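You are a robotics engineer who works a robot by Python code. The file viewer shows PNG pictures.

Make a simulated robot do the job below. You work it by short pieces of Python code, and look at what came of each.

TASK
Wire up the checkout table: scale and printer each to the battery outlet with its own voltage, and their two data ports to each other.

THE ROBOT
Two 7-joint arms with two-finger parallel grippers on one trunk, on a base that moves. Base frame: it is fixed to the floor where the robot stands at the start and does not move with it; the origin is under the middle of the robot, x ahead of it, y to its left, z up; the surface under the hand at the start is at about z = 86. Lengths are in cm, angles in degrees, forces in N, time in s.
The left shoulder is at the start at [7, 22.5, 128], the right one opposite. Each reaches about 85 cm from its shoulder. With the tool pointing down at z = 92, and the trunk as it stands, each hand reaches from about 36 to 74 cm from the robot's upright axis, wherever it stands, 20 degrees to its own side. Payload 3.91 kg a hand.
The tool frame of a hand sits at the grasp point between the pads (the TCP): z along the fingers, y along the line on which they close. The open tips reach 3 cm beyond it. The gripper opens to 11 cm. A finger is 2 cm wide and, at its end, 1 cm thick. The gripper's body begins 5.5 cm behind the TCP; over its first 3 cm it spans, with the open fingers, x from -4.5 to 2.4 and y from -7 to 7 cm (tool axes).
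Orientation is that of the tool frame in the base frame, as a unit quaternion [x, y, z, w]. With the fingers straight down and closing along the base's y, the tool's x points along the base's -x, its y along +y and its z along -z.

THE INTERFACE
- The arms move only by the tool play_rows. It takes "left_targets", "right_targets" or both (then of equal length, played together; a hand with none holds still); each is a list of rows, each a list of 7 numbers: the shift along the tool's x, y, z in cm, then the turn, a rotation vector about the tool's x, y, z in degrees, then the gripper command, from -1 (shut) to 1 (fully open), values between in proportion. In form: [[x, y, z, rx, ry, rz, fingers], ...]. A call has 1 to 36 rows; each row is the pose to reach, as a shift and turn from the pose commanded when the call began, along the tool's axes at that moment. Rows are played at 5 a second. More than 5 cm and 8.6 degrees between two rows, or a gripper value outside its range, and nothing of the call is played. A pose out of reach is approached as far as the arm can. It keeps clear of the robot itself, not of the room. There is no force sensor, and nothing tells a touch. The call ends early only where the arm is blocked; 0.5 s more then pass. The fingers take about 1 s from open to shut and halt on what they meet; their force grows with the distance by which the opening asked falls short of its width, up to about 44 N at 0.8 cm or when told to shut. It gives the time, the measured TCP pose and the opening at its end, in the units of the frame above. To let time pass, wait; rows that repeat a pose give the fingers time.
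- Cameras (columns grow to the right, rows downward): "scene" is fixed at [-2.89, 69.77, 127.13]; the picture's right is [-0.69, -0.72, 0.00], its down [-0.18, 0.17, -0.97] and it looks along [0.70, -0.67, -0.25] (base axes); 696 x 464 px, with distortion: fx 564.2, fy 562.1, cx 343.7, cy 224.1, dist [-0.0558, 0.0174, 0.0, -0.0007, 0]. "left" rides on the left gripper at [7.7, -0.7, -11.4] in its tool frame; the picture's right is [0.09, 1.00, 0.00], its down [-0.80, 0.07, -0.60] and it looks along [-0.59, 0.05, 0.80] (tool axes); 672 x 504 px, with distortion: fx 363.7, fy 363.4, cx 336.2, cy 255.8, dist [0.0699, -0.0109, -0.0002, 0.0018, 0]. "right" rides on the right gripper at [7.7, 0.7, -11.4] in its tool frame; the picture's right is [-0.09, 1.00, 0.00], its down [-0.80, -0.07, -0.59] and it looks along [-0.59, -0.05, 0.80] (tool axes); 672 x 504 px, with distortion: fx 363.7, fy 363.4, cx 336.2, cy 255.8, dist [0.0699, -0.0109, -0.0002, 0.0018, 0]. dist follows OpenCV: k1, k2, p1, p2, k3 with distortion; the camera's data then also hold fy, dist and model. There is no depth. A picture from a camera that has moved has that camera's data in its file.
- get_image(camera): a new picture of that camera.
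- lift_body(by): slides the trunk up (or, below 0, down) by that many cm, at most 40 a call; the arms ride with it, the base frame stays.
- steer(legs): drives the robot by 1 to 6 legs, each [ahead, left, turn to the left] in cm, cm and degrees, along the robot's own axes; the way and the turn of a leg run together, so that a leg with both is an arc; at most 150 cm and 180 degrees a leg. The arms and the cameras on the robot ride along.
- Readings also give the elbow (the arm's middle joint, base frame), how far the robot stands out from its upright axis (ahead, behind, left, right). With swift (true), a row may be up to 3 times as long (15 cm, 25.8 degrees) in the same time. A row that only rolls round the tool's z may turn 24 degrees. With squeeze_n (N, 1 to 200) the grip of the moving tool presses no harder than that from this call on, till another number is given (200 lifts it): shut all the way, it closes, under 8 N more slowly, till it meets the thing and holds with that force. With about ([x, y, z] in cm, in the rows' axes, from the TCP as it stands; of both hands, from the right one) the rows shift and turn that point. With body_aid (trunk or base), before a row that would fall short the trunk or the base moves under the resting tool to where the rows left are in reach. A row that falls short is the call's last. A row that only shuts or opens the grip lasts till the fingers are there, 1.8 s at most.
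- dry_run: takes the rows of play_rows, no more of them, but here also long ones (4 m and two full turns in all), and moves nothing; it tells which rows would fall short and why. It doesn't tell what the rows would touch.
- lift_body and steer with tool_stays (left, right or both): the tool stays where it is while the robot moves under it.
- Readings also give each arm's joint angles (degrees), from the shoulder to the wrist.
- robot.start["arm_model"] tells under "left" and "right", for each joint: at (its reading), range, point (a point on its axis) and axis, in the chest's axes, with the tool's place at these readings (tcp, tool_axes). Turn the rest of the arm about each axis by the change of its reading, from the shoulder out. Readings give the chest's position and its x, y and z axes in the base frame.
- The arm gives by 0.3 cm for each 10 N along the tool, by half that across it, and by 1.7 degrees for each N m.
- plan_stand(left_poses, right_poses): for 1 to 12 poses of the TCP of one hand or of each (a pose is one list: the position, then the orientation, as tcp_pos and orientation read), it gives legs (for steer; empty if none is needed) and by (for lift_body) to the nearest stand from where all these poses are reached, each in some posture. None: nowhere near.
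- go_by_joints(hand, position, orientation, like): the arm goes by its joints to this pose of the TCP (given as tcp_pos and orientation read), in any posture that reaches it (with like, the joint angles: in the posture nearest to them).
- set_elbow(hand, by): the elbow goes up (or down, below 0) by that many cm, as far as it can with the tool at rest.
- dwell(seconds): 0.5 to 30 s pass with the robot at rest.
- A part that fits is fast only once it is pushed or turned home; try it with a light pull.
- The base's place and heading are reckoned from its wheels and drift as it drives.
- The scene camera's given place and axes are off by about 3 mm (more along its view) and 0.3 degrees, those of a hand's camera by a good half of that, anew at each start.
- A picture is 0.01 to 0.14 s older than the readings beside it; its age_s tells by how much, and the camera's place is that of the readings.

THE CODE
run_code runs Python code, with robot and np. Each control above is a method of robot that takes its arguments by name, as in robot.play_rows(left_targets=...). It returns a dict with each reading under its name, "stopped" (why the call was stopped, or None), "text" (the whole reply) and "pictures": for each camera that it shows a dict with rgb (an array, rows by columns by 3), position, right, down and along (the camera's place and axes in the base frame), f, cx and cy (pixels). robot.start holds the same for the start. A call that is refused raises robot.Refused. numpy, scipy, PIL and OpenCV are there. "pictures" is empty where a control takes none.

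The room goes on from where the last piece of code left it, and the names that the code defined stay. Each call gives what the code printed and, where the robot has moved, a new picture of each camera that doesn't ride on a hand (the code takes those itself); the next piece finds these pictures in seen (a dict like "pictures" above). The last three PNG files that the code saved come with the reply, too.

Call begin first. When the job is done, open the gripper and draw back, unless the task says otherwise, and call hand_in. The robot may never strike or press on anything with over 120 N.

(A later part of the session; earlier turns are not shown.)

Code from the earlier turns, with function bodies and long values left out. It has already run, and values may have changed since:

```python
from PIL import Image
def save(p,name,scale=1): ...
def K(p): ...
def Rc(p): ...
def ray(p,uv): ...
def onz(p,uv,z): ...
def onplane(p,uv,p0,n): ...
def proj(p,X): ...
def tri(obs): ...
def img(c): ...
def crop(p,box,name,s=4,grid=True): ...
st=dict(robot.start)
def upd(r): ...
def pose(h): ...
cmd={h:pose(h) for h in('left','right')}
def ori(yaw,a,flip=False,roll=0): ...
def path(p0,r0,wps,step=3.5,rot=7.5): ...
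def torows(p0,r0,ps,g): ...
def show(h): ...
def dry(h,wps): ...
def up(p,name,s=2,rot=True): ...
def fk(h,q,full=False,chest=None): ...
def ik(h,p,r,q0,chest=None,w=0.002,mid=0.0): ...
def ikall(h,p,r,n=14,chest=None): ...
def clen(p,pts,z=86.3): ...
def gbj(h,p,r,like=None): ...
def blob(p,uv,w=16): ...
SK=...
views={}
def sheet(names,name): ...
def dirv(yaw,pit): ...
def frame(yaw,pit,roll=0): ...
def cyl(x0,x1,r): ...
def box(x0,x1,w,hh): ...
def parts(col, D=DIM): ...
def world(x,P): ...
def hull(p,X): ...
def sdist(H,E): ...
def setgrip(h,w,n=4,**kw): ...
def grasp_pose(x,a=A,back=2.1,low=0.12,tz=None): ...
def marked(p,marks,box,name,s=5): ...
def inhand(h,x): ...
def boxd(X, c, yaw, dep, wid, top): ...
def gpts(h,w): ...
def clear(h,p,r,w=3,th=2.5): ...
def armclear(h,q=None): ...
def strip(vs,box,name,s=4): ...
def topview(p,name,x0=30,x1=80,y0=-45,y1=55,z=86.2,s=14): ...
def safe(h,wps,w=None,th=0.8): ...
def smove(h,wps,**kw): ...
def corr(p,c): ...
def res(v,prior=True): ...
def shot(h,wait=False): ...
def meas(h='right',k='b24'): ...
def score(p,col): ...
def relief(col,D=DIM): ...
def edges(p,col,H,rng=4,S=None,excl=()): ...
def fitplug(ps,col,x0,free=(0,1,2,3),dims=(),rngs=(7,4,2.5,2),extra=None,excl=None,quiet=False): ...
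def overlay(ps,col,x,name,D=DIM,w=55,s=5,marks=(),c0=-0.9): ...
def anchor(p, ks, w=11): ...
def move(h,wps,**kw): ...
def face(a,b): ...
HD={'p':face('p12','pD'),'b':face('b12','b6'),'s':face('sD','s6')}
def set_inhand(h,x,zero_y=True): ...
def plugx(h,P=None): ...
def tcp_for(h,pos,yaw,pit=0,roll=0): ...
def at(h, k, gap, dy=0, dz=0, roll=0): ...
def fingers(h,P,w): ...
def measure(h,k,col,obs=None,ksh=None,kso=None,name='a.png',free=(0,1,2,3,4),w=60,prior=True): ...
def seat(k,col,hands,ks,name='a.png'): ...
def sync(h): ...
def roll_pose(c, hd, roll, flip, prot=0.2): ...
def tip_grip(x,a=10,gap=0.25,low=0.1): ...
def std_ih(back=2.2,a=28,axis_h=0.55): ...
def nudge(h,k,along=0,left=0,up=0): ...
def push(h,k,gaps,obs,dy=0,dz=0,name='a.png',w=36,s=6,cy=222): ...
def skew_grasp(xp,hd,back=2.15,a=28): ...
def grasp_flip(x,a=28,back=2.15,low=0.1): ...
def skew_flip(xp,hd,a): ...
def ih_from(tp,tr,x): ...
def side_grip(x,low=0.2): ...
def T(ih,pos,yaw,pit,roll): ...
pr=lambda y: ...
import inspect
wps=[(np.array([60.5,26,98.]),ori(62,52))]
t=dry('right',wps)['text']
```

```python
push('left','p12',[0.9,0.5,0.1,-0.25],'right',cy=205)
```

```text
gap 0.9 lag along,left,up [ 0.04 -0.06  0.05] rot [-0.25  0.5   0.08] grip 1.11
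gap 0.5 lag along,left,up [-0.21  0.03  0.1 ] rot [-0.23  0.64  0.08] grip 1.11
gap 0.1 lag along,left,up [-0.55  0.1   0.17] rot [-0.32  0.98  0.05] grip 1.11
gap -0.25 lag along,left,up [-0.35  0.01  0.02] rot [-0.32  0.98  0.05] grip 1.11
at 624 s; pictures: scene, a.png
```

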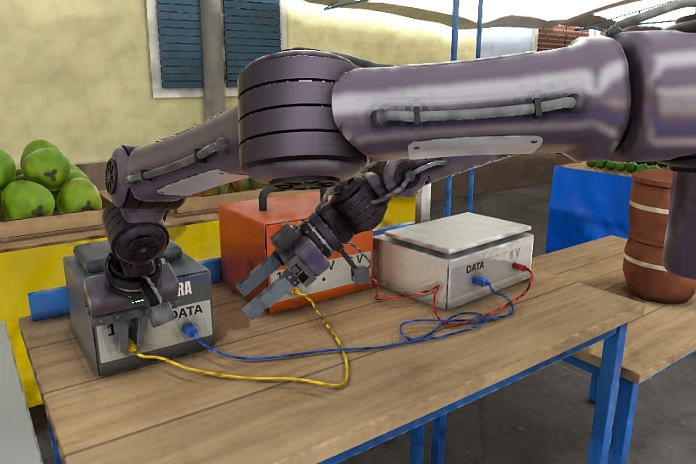

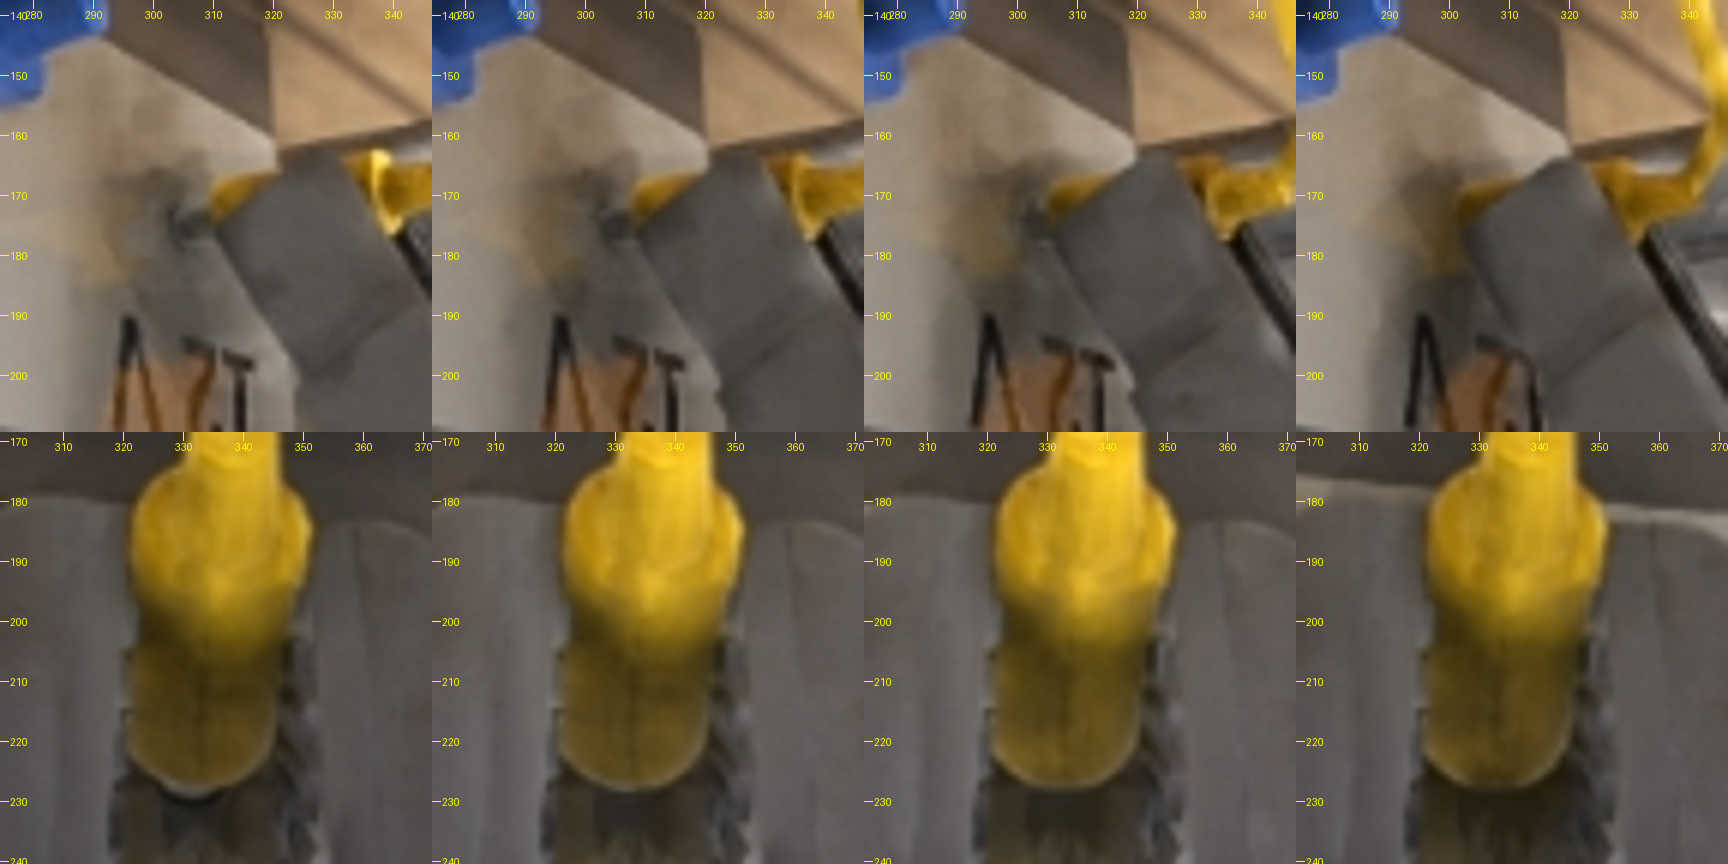

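```python
push('left','p12',[-0.5,-0.72,-0.88,0.15],'right',cy=205)
```

```text
gap -0.5 lag along,left,up [-0.6  -0.07 -0.08] rot [-0.23  1.    0.19] grip 1.11
gap -0.72 lag along,left,up [-0.8  -0.08 -0.08] rot [0.05 1.09 0.03] grip 1.11
gap -0.88 lag along,left,up [-0.95 -0.07 -0.07] rot [0.04 1.32 0.13] grip 1.11
gap 0.15 lag along,left,up [-0.01 -0.09 -0.02] rot [ 0.04 -0.1   0.16] grip 1.11
at 629 s; pictures: scene, a.png
```

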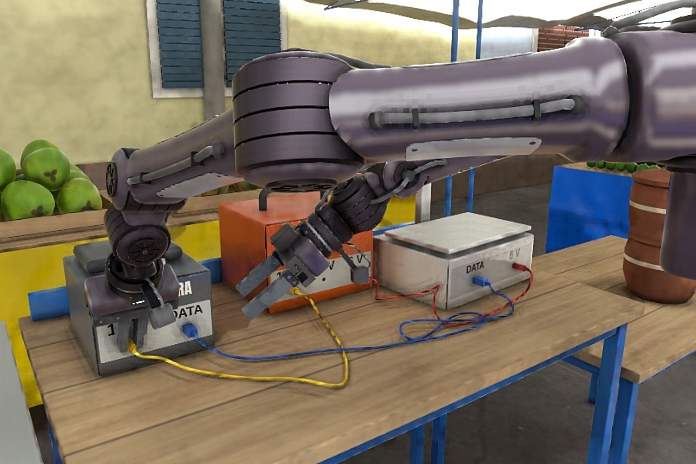

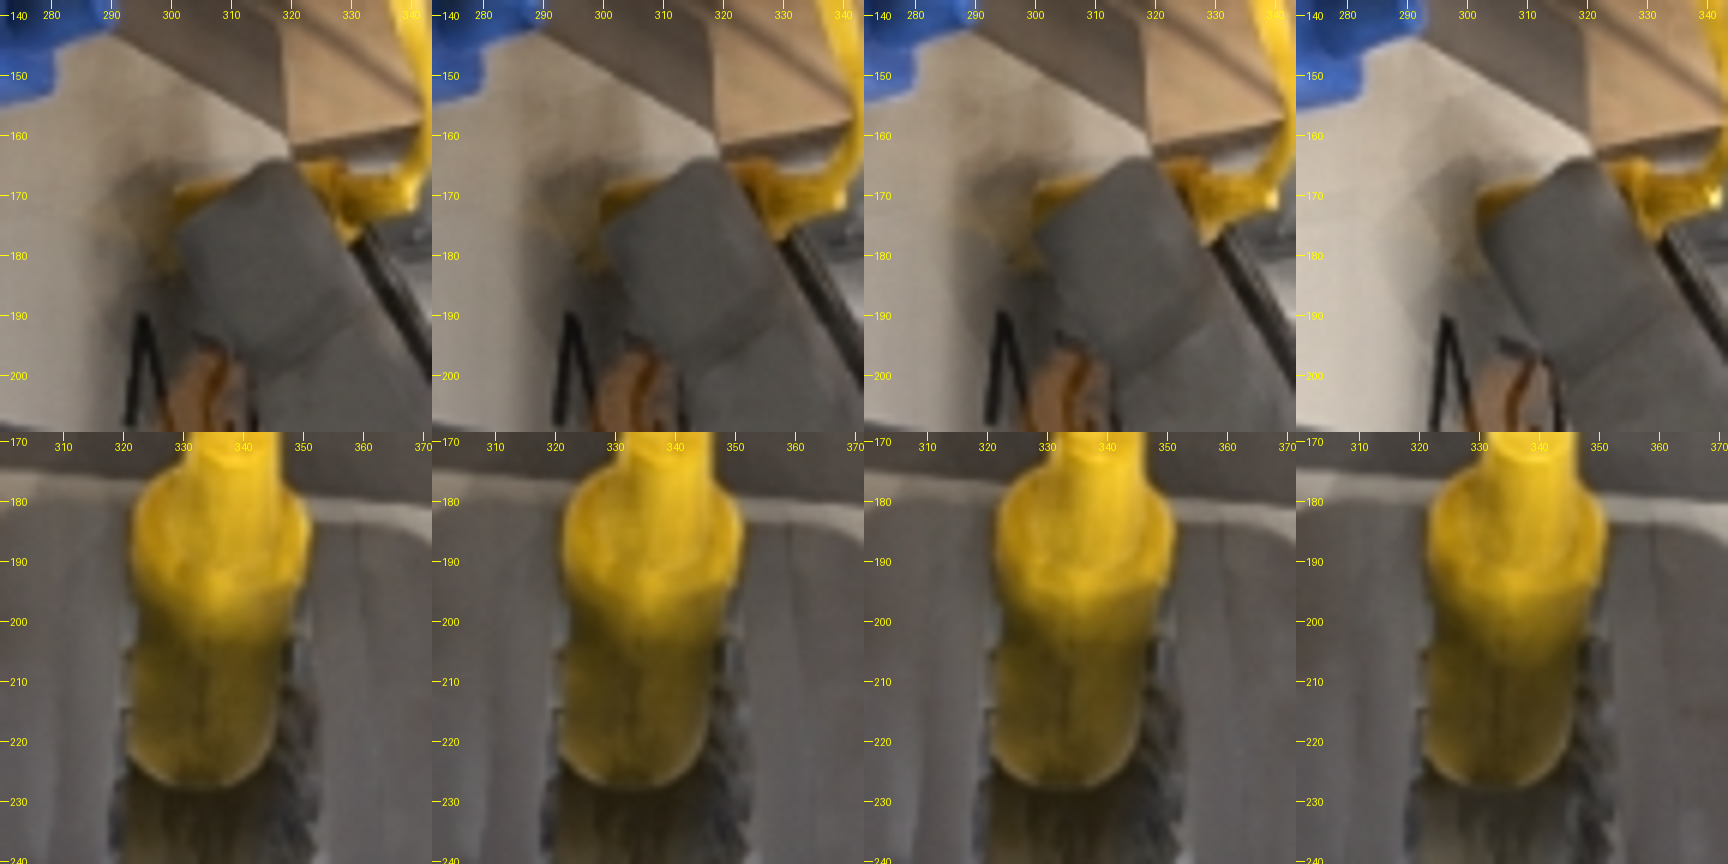

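```python
push('left','p12',[0.3,0.42],'right',cy=205)
```

```text
gap 0.3 lag along,left,up [ 0.13 -0.08 -0.02] rot [ 0.04 -0.1   0.16] grip 1.11
gap 0.42 lag along,left,up [ 0.25 -0.1  -0.03] rot [-0.08 -0.21  0.13] grip 1.11
at 631 s; pictures: scene, a.png
```

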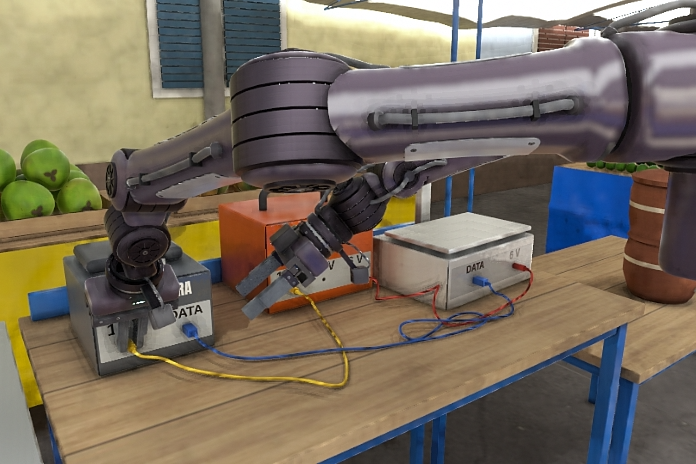

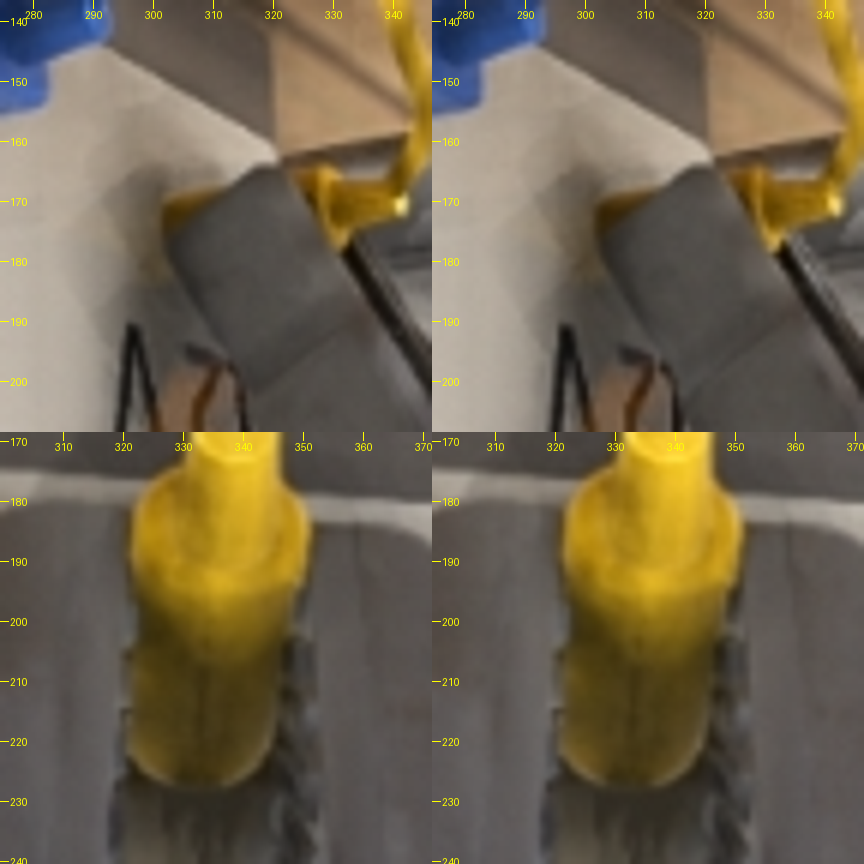

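```python
for g in(-0.55,0.05): move('left',[at('left','p12',g)],step=0.2,quiet=True)
setgrip('left',2.6,4)
p,r=cmd['left']; move('left',[(p+r.apply([0,0,-6]),r)],step=1.2)
seat('p12','y',['right','left'],[[],[]])
Image.fromarray(shot('right')['rgb']).save('b.png'); Image.fromarray(shot('left')['rgb']).save('c.png')
```

```text
left grip 2.59
left t 636.3 pos [66.96 42.09 98.34] z [ 0.46 -0.07 -0.88] y [ 0.15  0.99 -0.  ] grip 2.59 J [96.0, 54.5, -108.3, 65.8, -50.9, 6.2, 96.5] elbow [25.83, 45.96, 127.37]
  err [ 0.09 -0.02 -0.07] [-0.05  0.15  0.14]
fit [72.21 41.26 90.6  -8.9   0.    0.  ] {} n [39, 57] med 0.25
front face along,left,up [-0.1  -0.05  0.15]
at 637 s; pictures: scene, a.png, b.png, c.png
```

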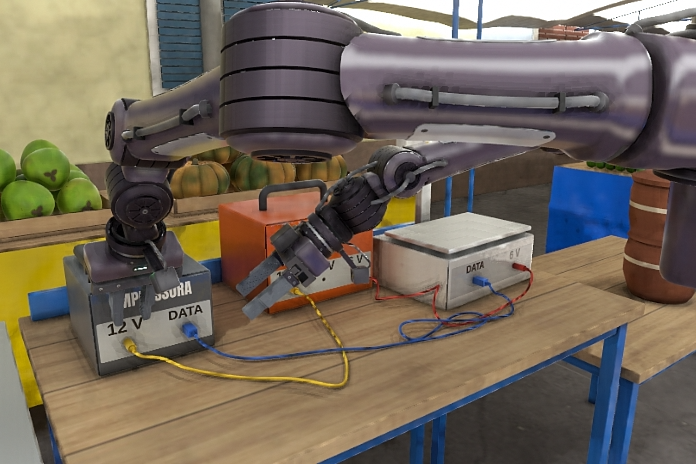

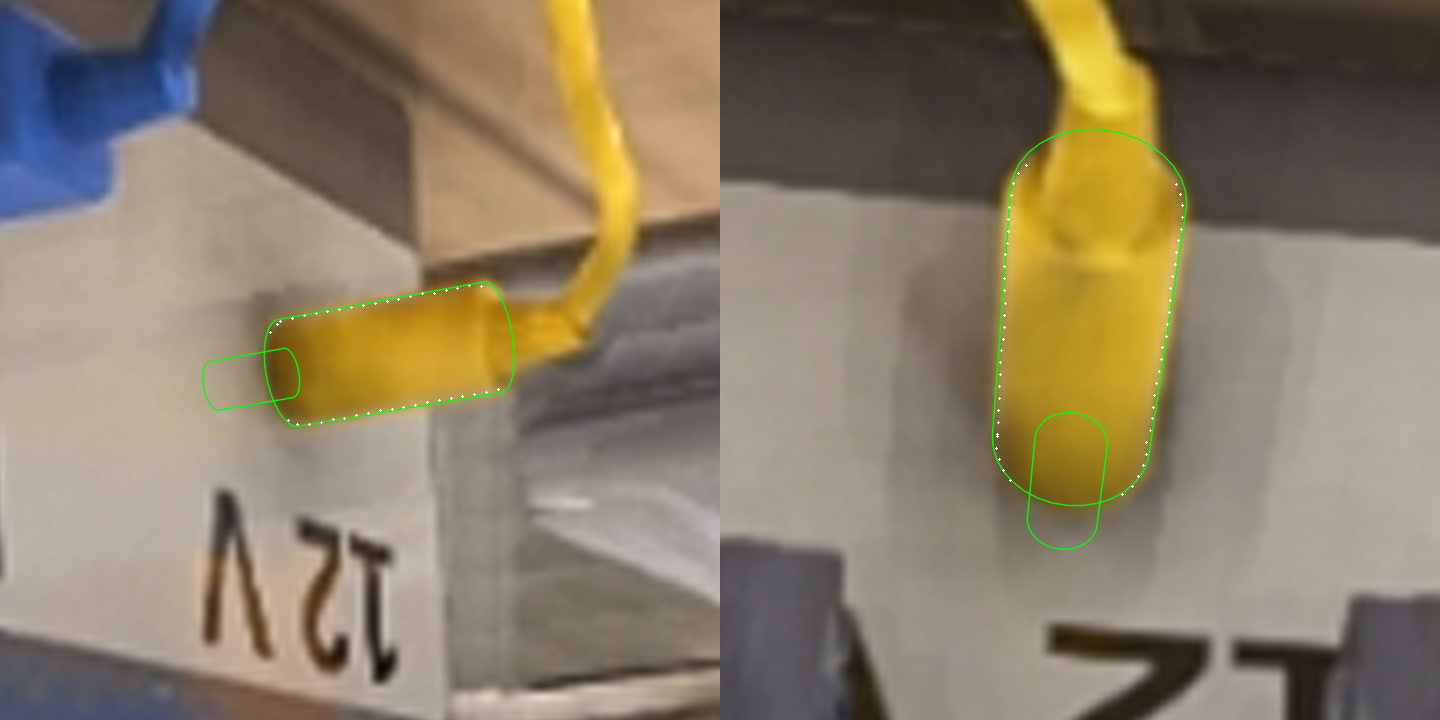

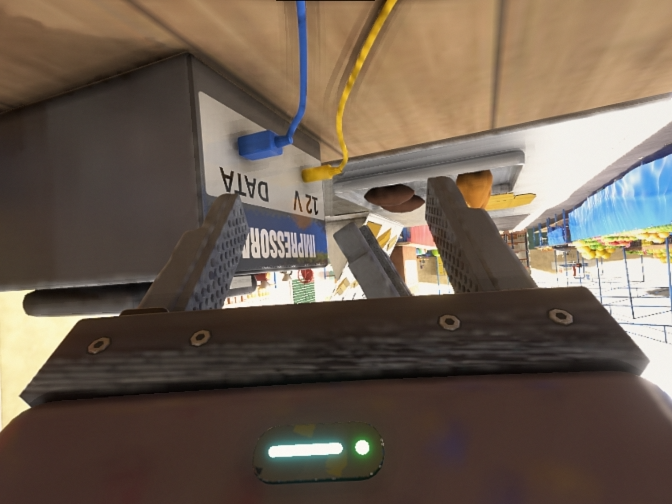

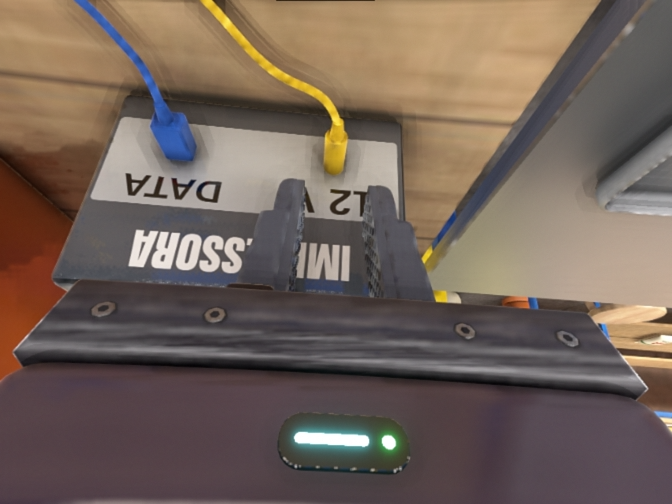

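```python
p,r=cmd['left']
wl=[(p+[-6,0,4],r),(np.array([50,43,110.]),ori(0,28))]
if 'every row' in dry('left',wl)['text']: smove('left',wl,step=3)
setgrip('left',11,4)
p,r=cmd['right']
wr=[(np.array([55,18,102.]),ori(45,45)),(np.array([58,4,100.]),ori(-8,35))]
if 'every row' in dry('right',wr)['text']:
    smove('right',wr,step=2.5)
    setgrip('right',11,3)
    v=shot('right',True); views['fb']=v; Image.fromarray(v['rgb'][::-1,::-1]).resize((1344,1008),Image.LANCZOS).save('a.png')
```

```text
every row is in reach
left t 639.5 pos [ 50.02  43.11 109.96] z [ 0.47 -0.   -0.88] y [ 0.  1. -0.] grip 2.59 J [110.3, 86.0, -96.0, 108.2, -77.0, -4.9, 111.8] elbow [10.77, 52.45, 127.16]
  err [ 0.02  0.11 -0.04] [-0.11  0.09 -0.03]
left grip 10.95
every row is in reach
right t 644.6 pos [57.89  3.96 99.9 ] z [ 0.57 -0.08 -0.82] y [0.15 0.99 0.  ] grip 7.99 J [85.1, 3.9, -88.2, 77.4, -83.7, -39.8, 169.2] elbow [36.8, -22.58, 123.28]
  err [-0.11 -0.04 -0.1 ] [ 0.22 -0.03 -0.35]
right grip 11.03
at 647 s; pictures: scene, a.png
```

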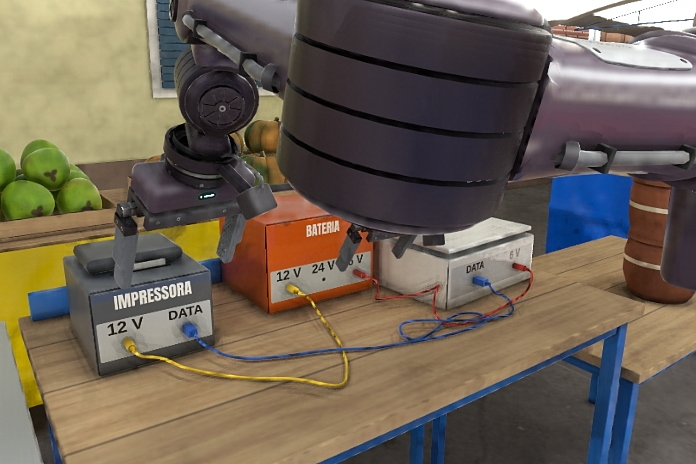

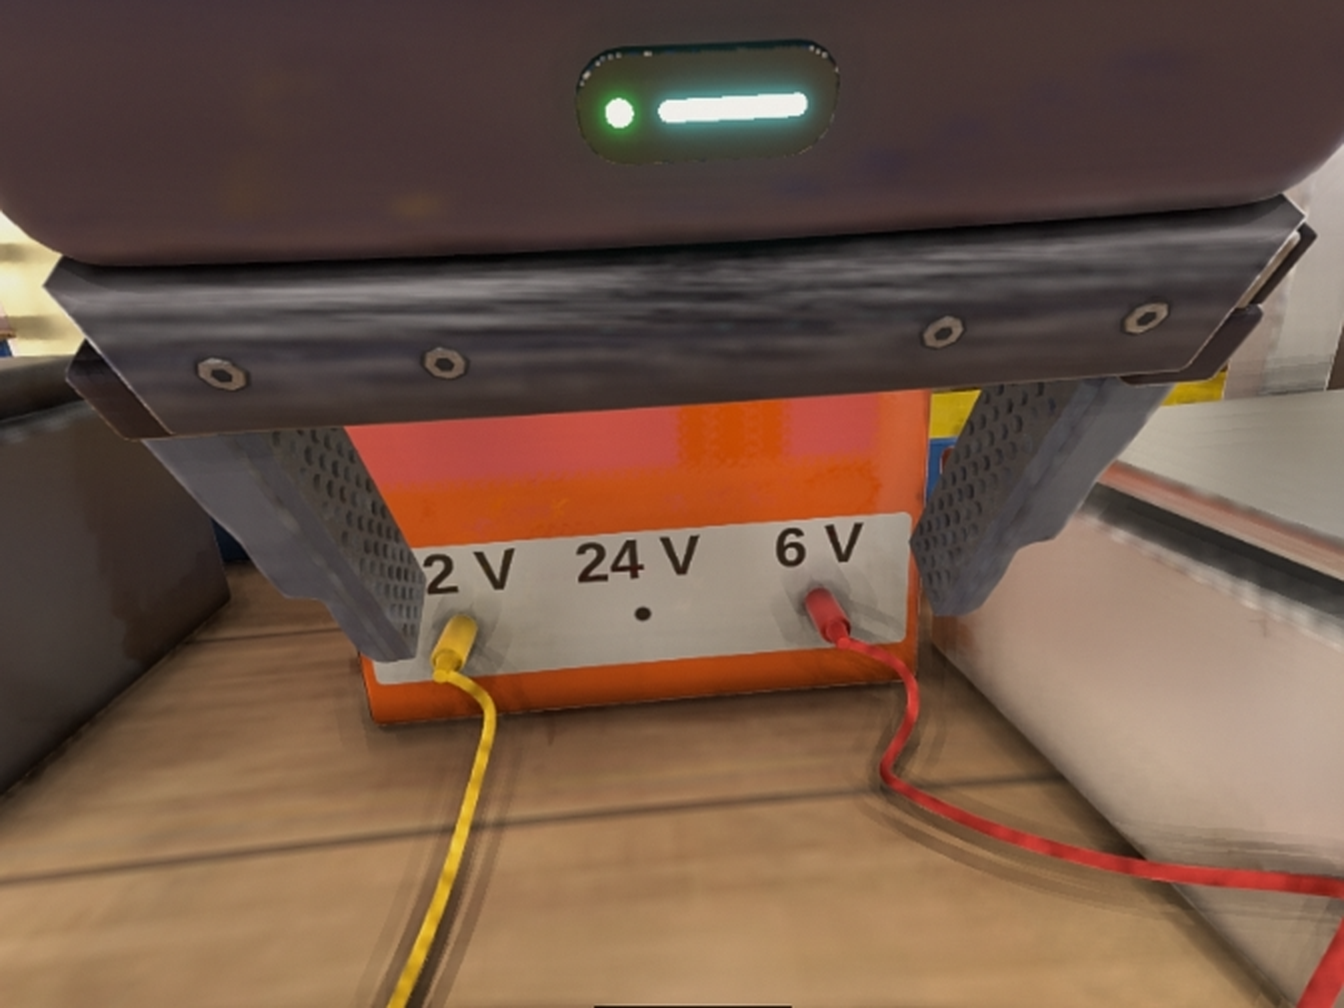

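```python
v=anchor(views['fb'],['b24'],9); ims=[]
for k,c in (('b12','y'),('b6','r')):
    v.pop('E',None)
    x0=np.r_[SK[k],HD['b'],0,0]; x,_=fitplug([v],c,x0,free=(0,1),rngs=(4,2.5,2)); print(k,(x[:3]-SK[k])@dirv(HD['b'],0))
    overlay([v],c,x0,'a.png',w=40,s=6); ims.append(np.array(Image.open('a.png')))
Image.fromarray(np.hstack(ims)).save('a.png')
print(SK)
wr=[(np.array([50,-5,104.]),ori(-8,33)),(np.array([42,-18,102.]),ori(-25,35))]
if 'every row' in dry('right',wr)['text']:
    smove('right',wr,step=2.5)
    v=shot('right',True); views['fs']=v; Image.fromarray(v['rgb'][::-1,::-1]).resize((1344,1008),Image.LANCZOS).save('b.png')
```

```text
anchor [('b24', array([1.16, 0.33]))]
fit [73.49 10.13 90.52 -8.36  0.    0.  ] {} n [42] med 0.44
b12 -0.03540649796687548
fit [71.33 -4.58 90.46 -8.36  0.    0.  ] {} n [40] med 0.17
b6 -0.02789496186079561
{'p12': array([72.31, 41.29, 90.44]), 'pD': array([70.92, 32.37, 90.5 ]), 'b12': array([73.53, 10.16, 90.52]), 'b24': array([72.39,  2.77, 90.52]), 'b6': array([71.36, -4.62, 90.46]), 'sD': array([ 52.29, -17.98,  90.57]), 's6': array([ 51.47, -30.86,  90.56])}
right hand would fall short: row 1, 2, 3 (row 1: joint 5, 7 at its end (1 is at the shoulder); short by 10.3 cm and 1.0 degrees; another posture of the arm reaches the last pose; with body_aid the robot looks for a place from which the rows are in reach)
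at 647 s; pictures: scene, a.png
```

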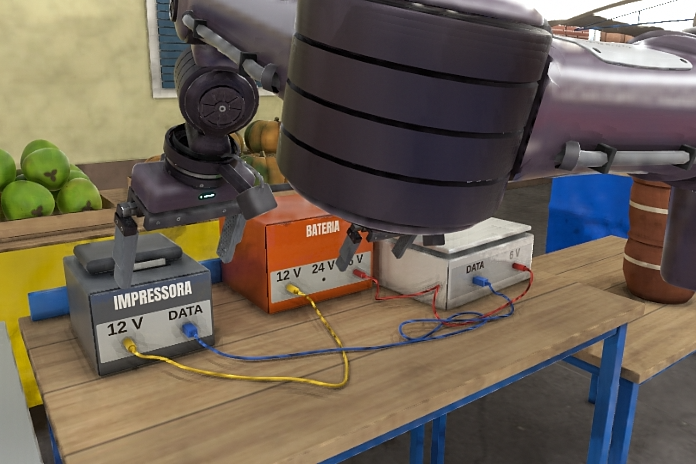

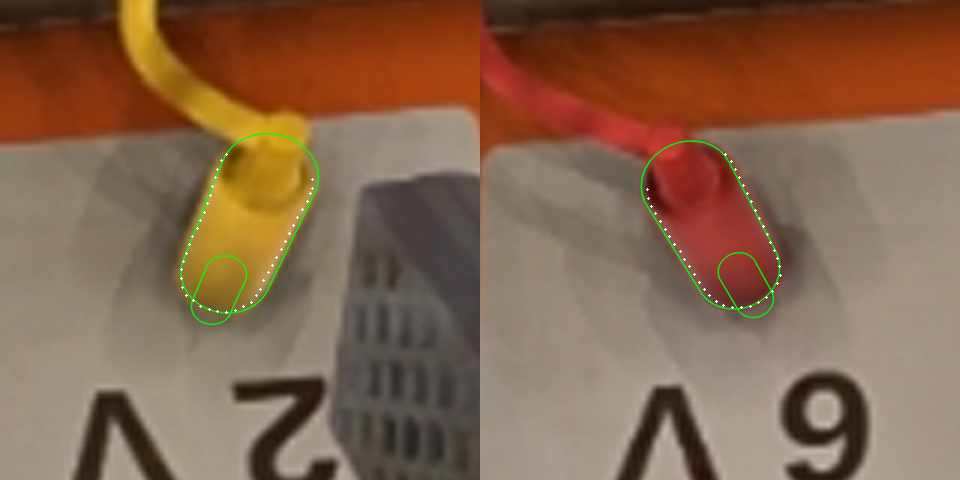

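```python
for hd in (15,25,35):
    wr=[(np.array([56,4,103.]),ori(hd,33)),(np.array([48,-8,106.]),ori(hd,28)),(np.array([45,-23,103.]),ori(hd,25))]
    if 'every row' in dry('right',wr)['text']:
        smove('right',wr,step=2.5)
        v=shot('right',True); views['fs']=v; Image.fromarray(v['rgb'][::-1,::-1]).resize((1344,1008),Image.LANCZOS).save('b.png')
        ims=[]
        for k,c in (('sD','b'),('s6','r')):
            x0=np.r_[SK[k],HD['s'],0,0]; x,_=fitplug([v],c,x0,free=(0,1),rngs=(4,2.5,2)); print(k,(x[:3]-SK[k])@dirv(HD['s'],0))
            overlay([v],c,x0,'a.png',w=40,s=6); ims.append(np.array(Image.open('a.png')))
        Image.fromarray(np.hstack(ims)).save('a.png')
        break
```

```text
every row is in reach
right t 650.6 pos [ 44.94 -23.04 102.91] z [ 0.41  0.11 -0.91] y [-0.26  0.97  0.  ] grip 11.03 J [104.0, 71.0, -102.1, 129.8, -69.4, -12.9, 132.0] elbow [17.96, -50.55, 128.37]
  err [-0.06 -0.04 -0.09] [ 0.19 -0.02  0.1 ]
fit [ 52.39 -17.81  90.57  -3.68   0.     0.  ] {} n [73] med 0.75
sD 0.08942615788679353
fit [ 51.65 -30.74  90.56  -3.68   0.     0.  ] {} n [69] med 0.11
s6 0.17882512839746265
at 651 s; pictures: scene, b.png, a.png
```

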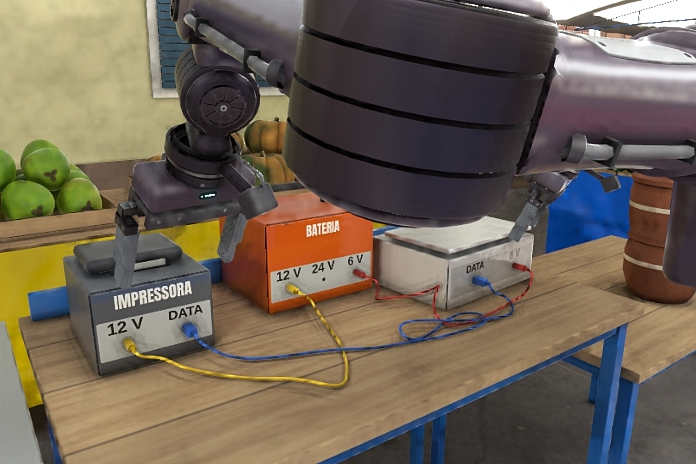

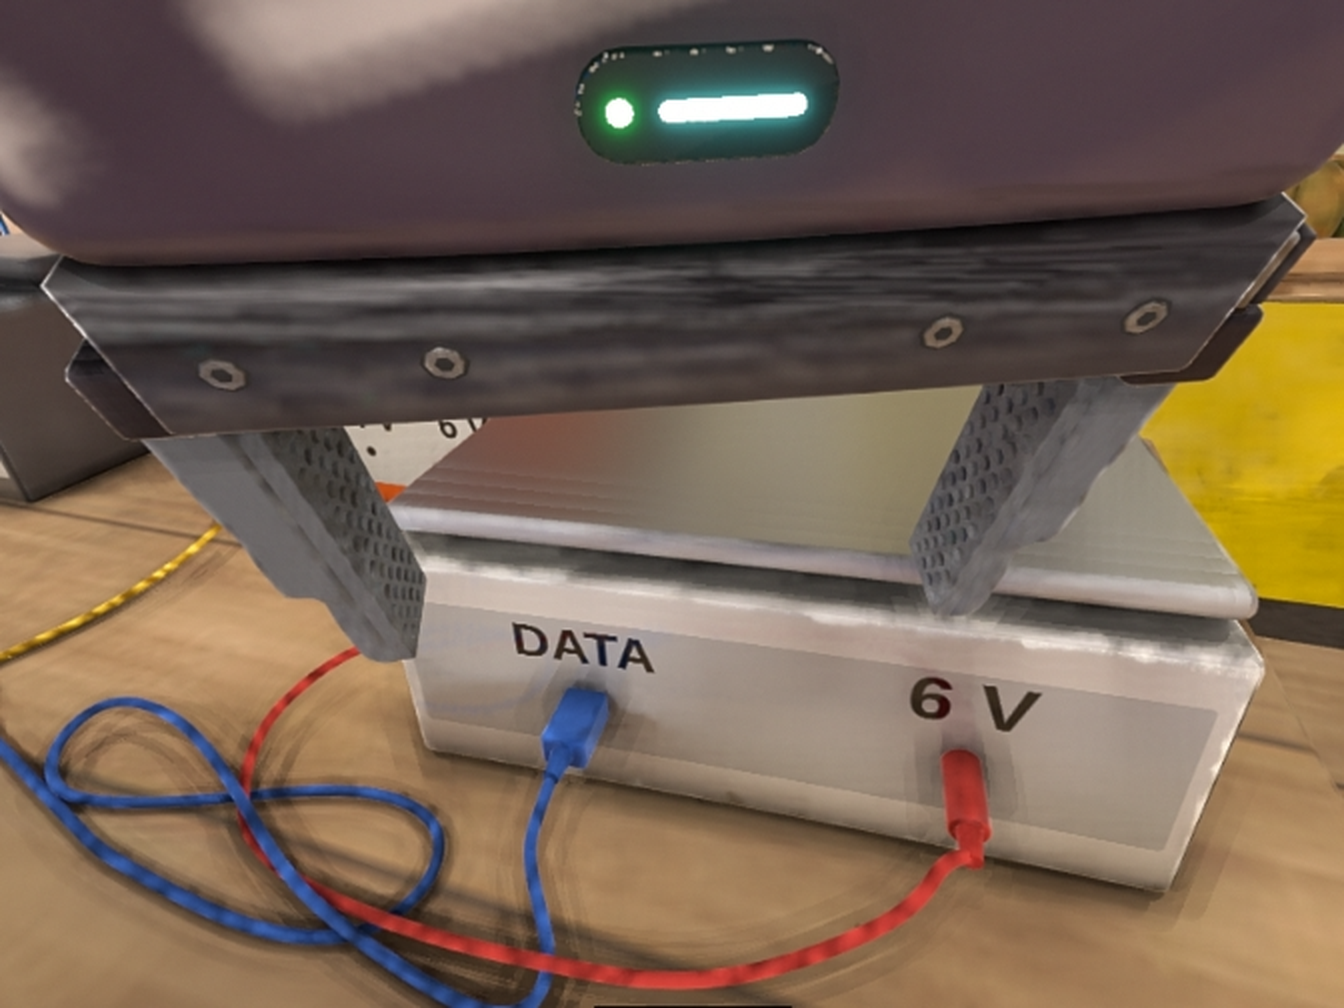

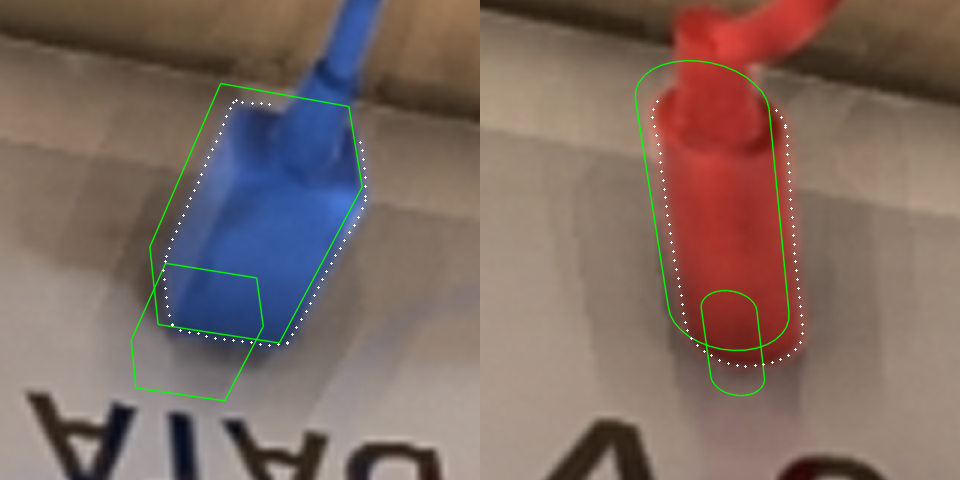

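```python
wr=[(np.array([43,-24,112.]),ori(15,25))]
if 'every row' in dry('right',wr)['text']: smove('right',wr,step=2.5)
wl=[(np.array([46,30,114.]),ori(0,20))]
if 'every row' in dry('left',wl)['text']: smove('left',wl,step=2.5)
upd(robot.dwell(seconds=4))
s=img('scene'); crop(s,(40,180,560,420),'a.png',3)
print(st['left_grip_width'],st['right_grip_width'])
```

```text
every row is in reach
right t 653.1 pos [ 42.93 -24.07 112.01] z [ 0.41  0.11 -0.91] y [-0.26  0.97  0.  ] grip 11.03 J [118.2, 73.2, -96.7, 133.5, -81.4, 1.9, 136.7] elbow [16.3, -50.55, 131.19]
  err [-0.07 -0.07  0.01] [ 0.21 -0.02 -0.01]
every row is in reach
left t 655.3 pos [ 46.21  29.82 114.12] z [ 0.34 -0.   -0.94] y [-0.  1. -0.] grip 10.95 J [135.8, 68.5, -115.3, 120.7, -84.2, 7.3, 140.5] elbow [16.54, 49.77, 134.56]
  err [ 0.21 -0.18  0.12] [-0.13  0.08  0.09]
10.95 11.03
at 659 s; pictures: scene, a.png
```

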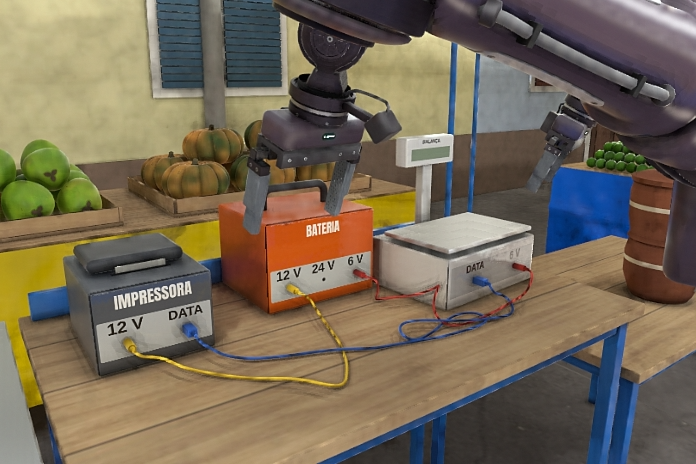

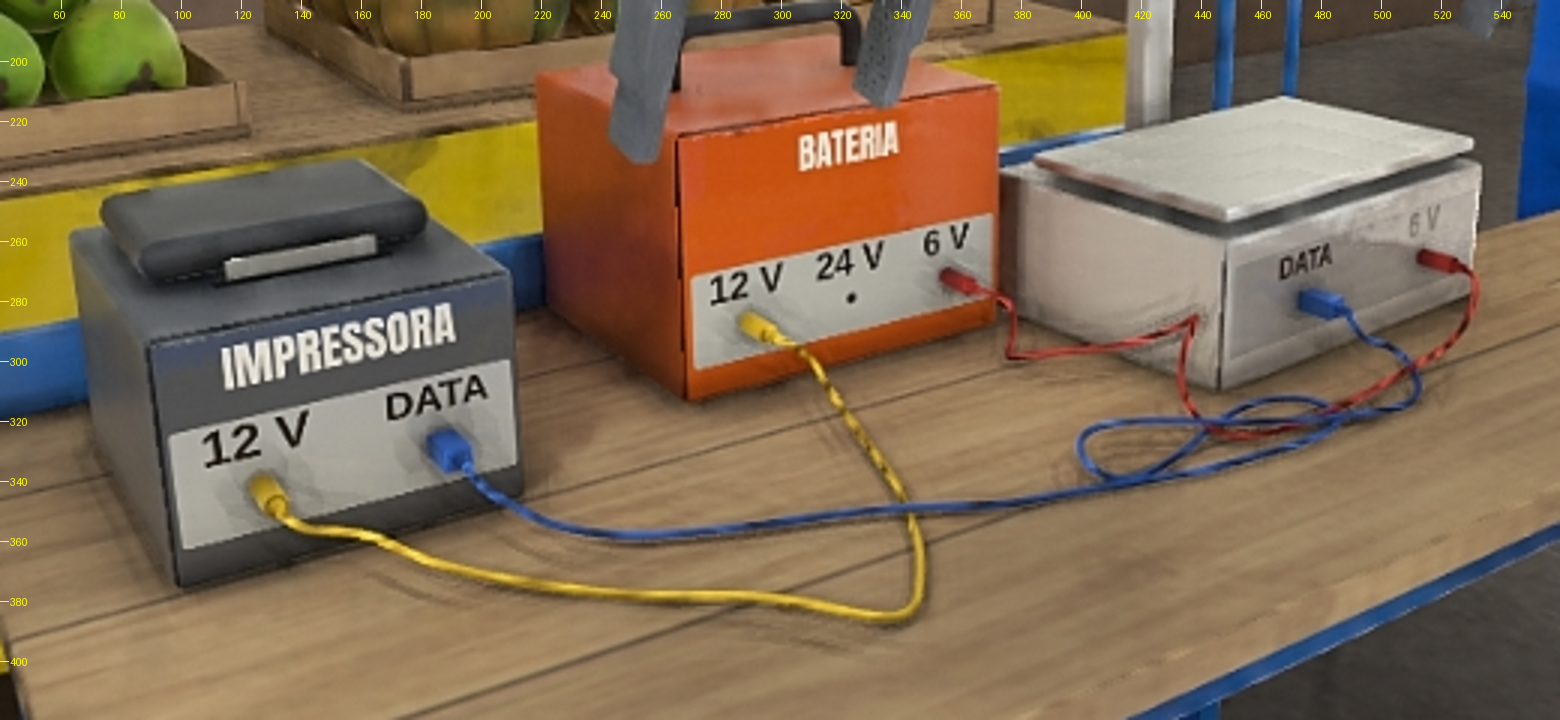

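Request:
hand_in()

```text
Handed in.
```

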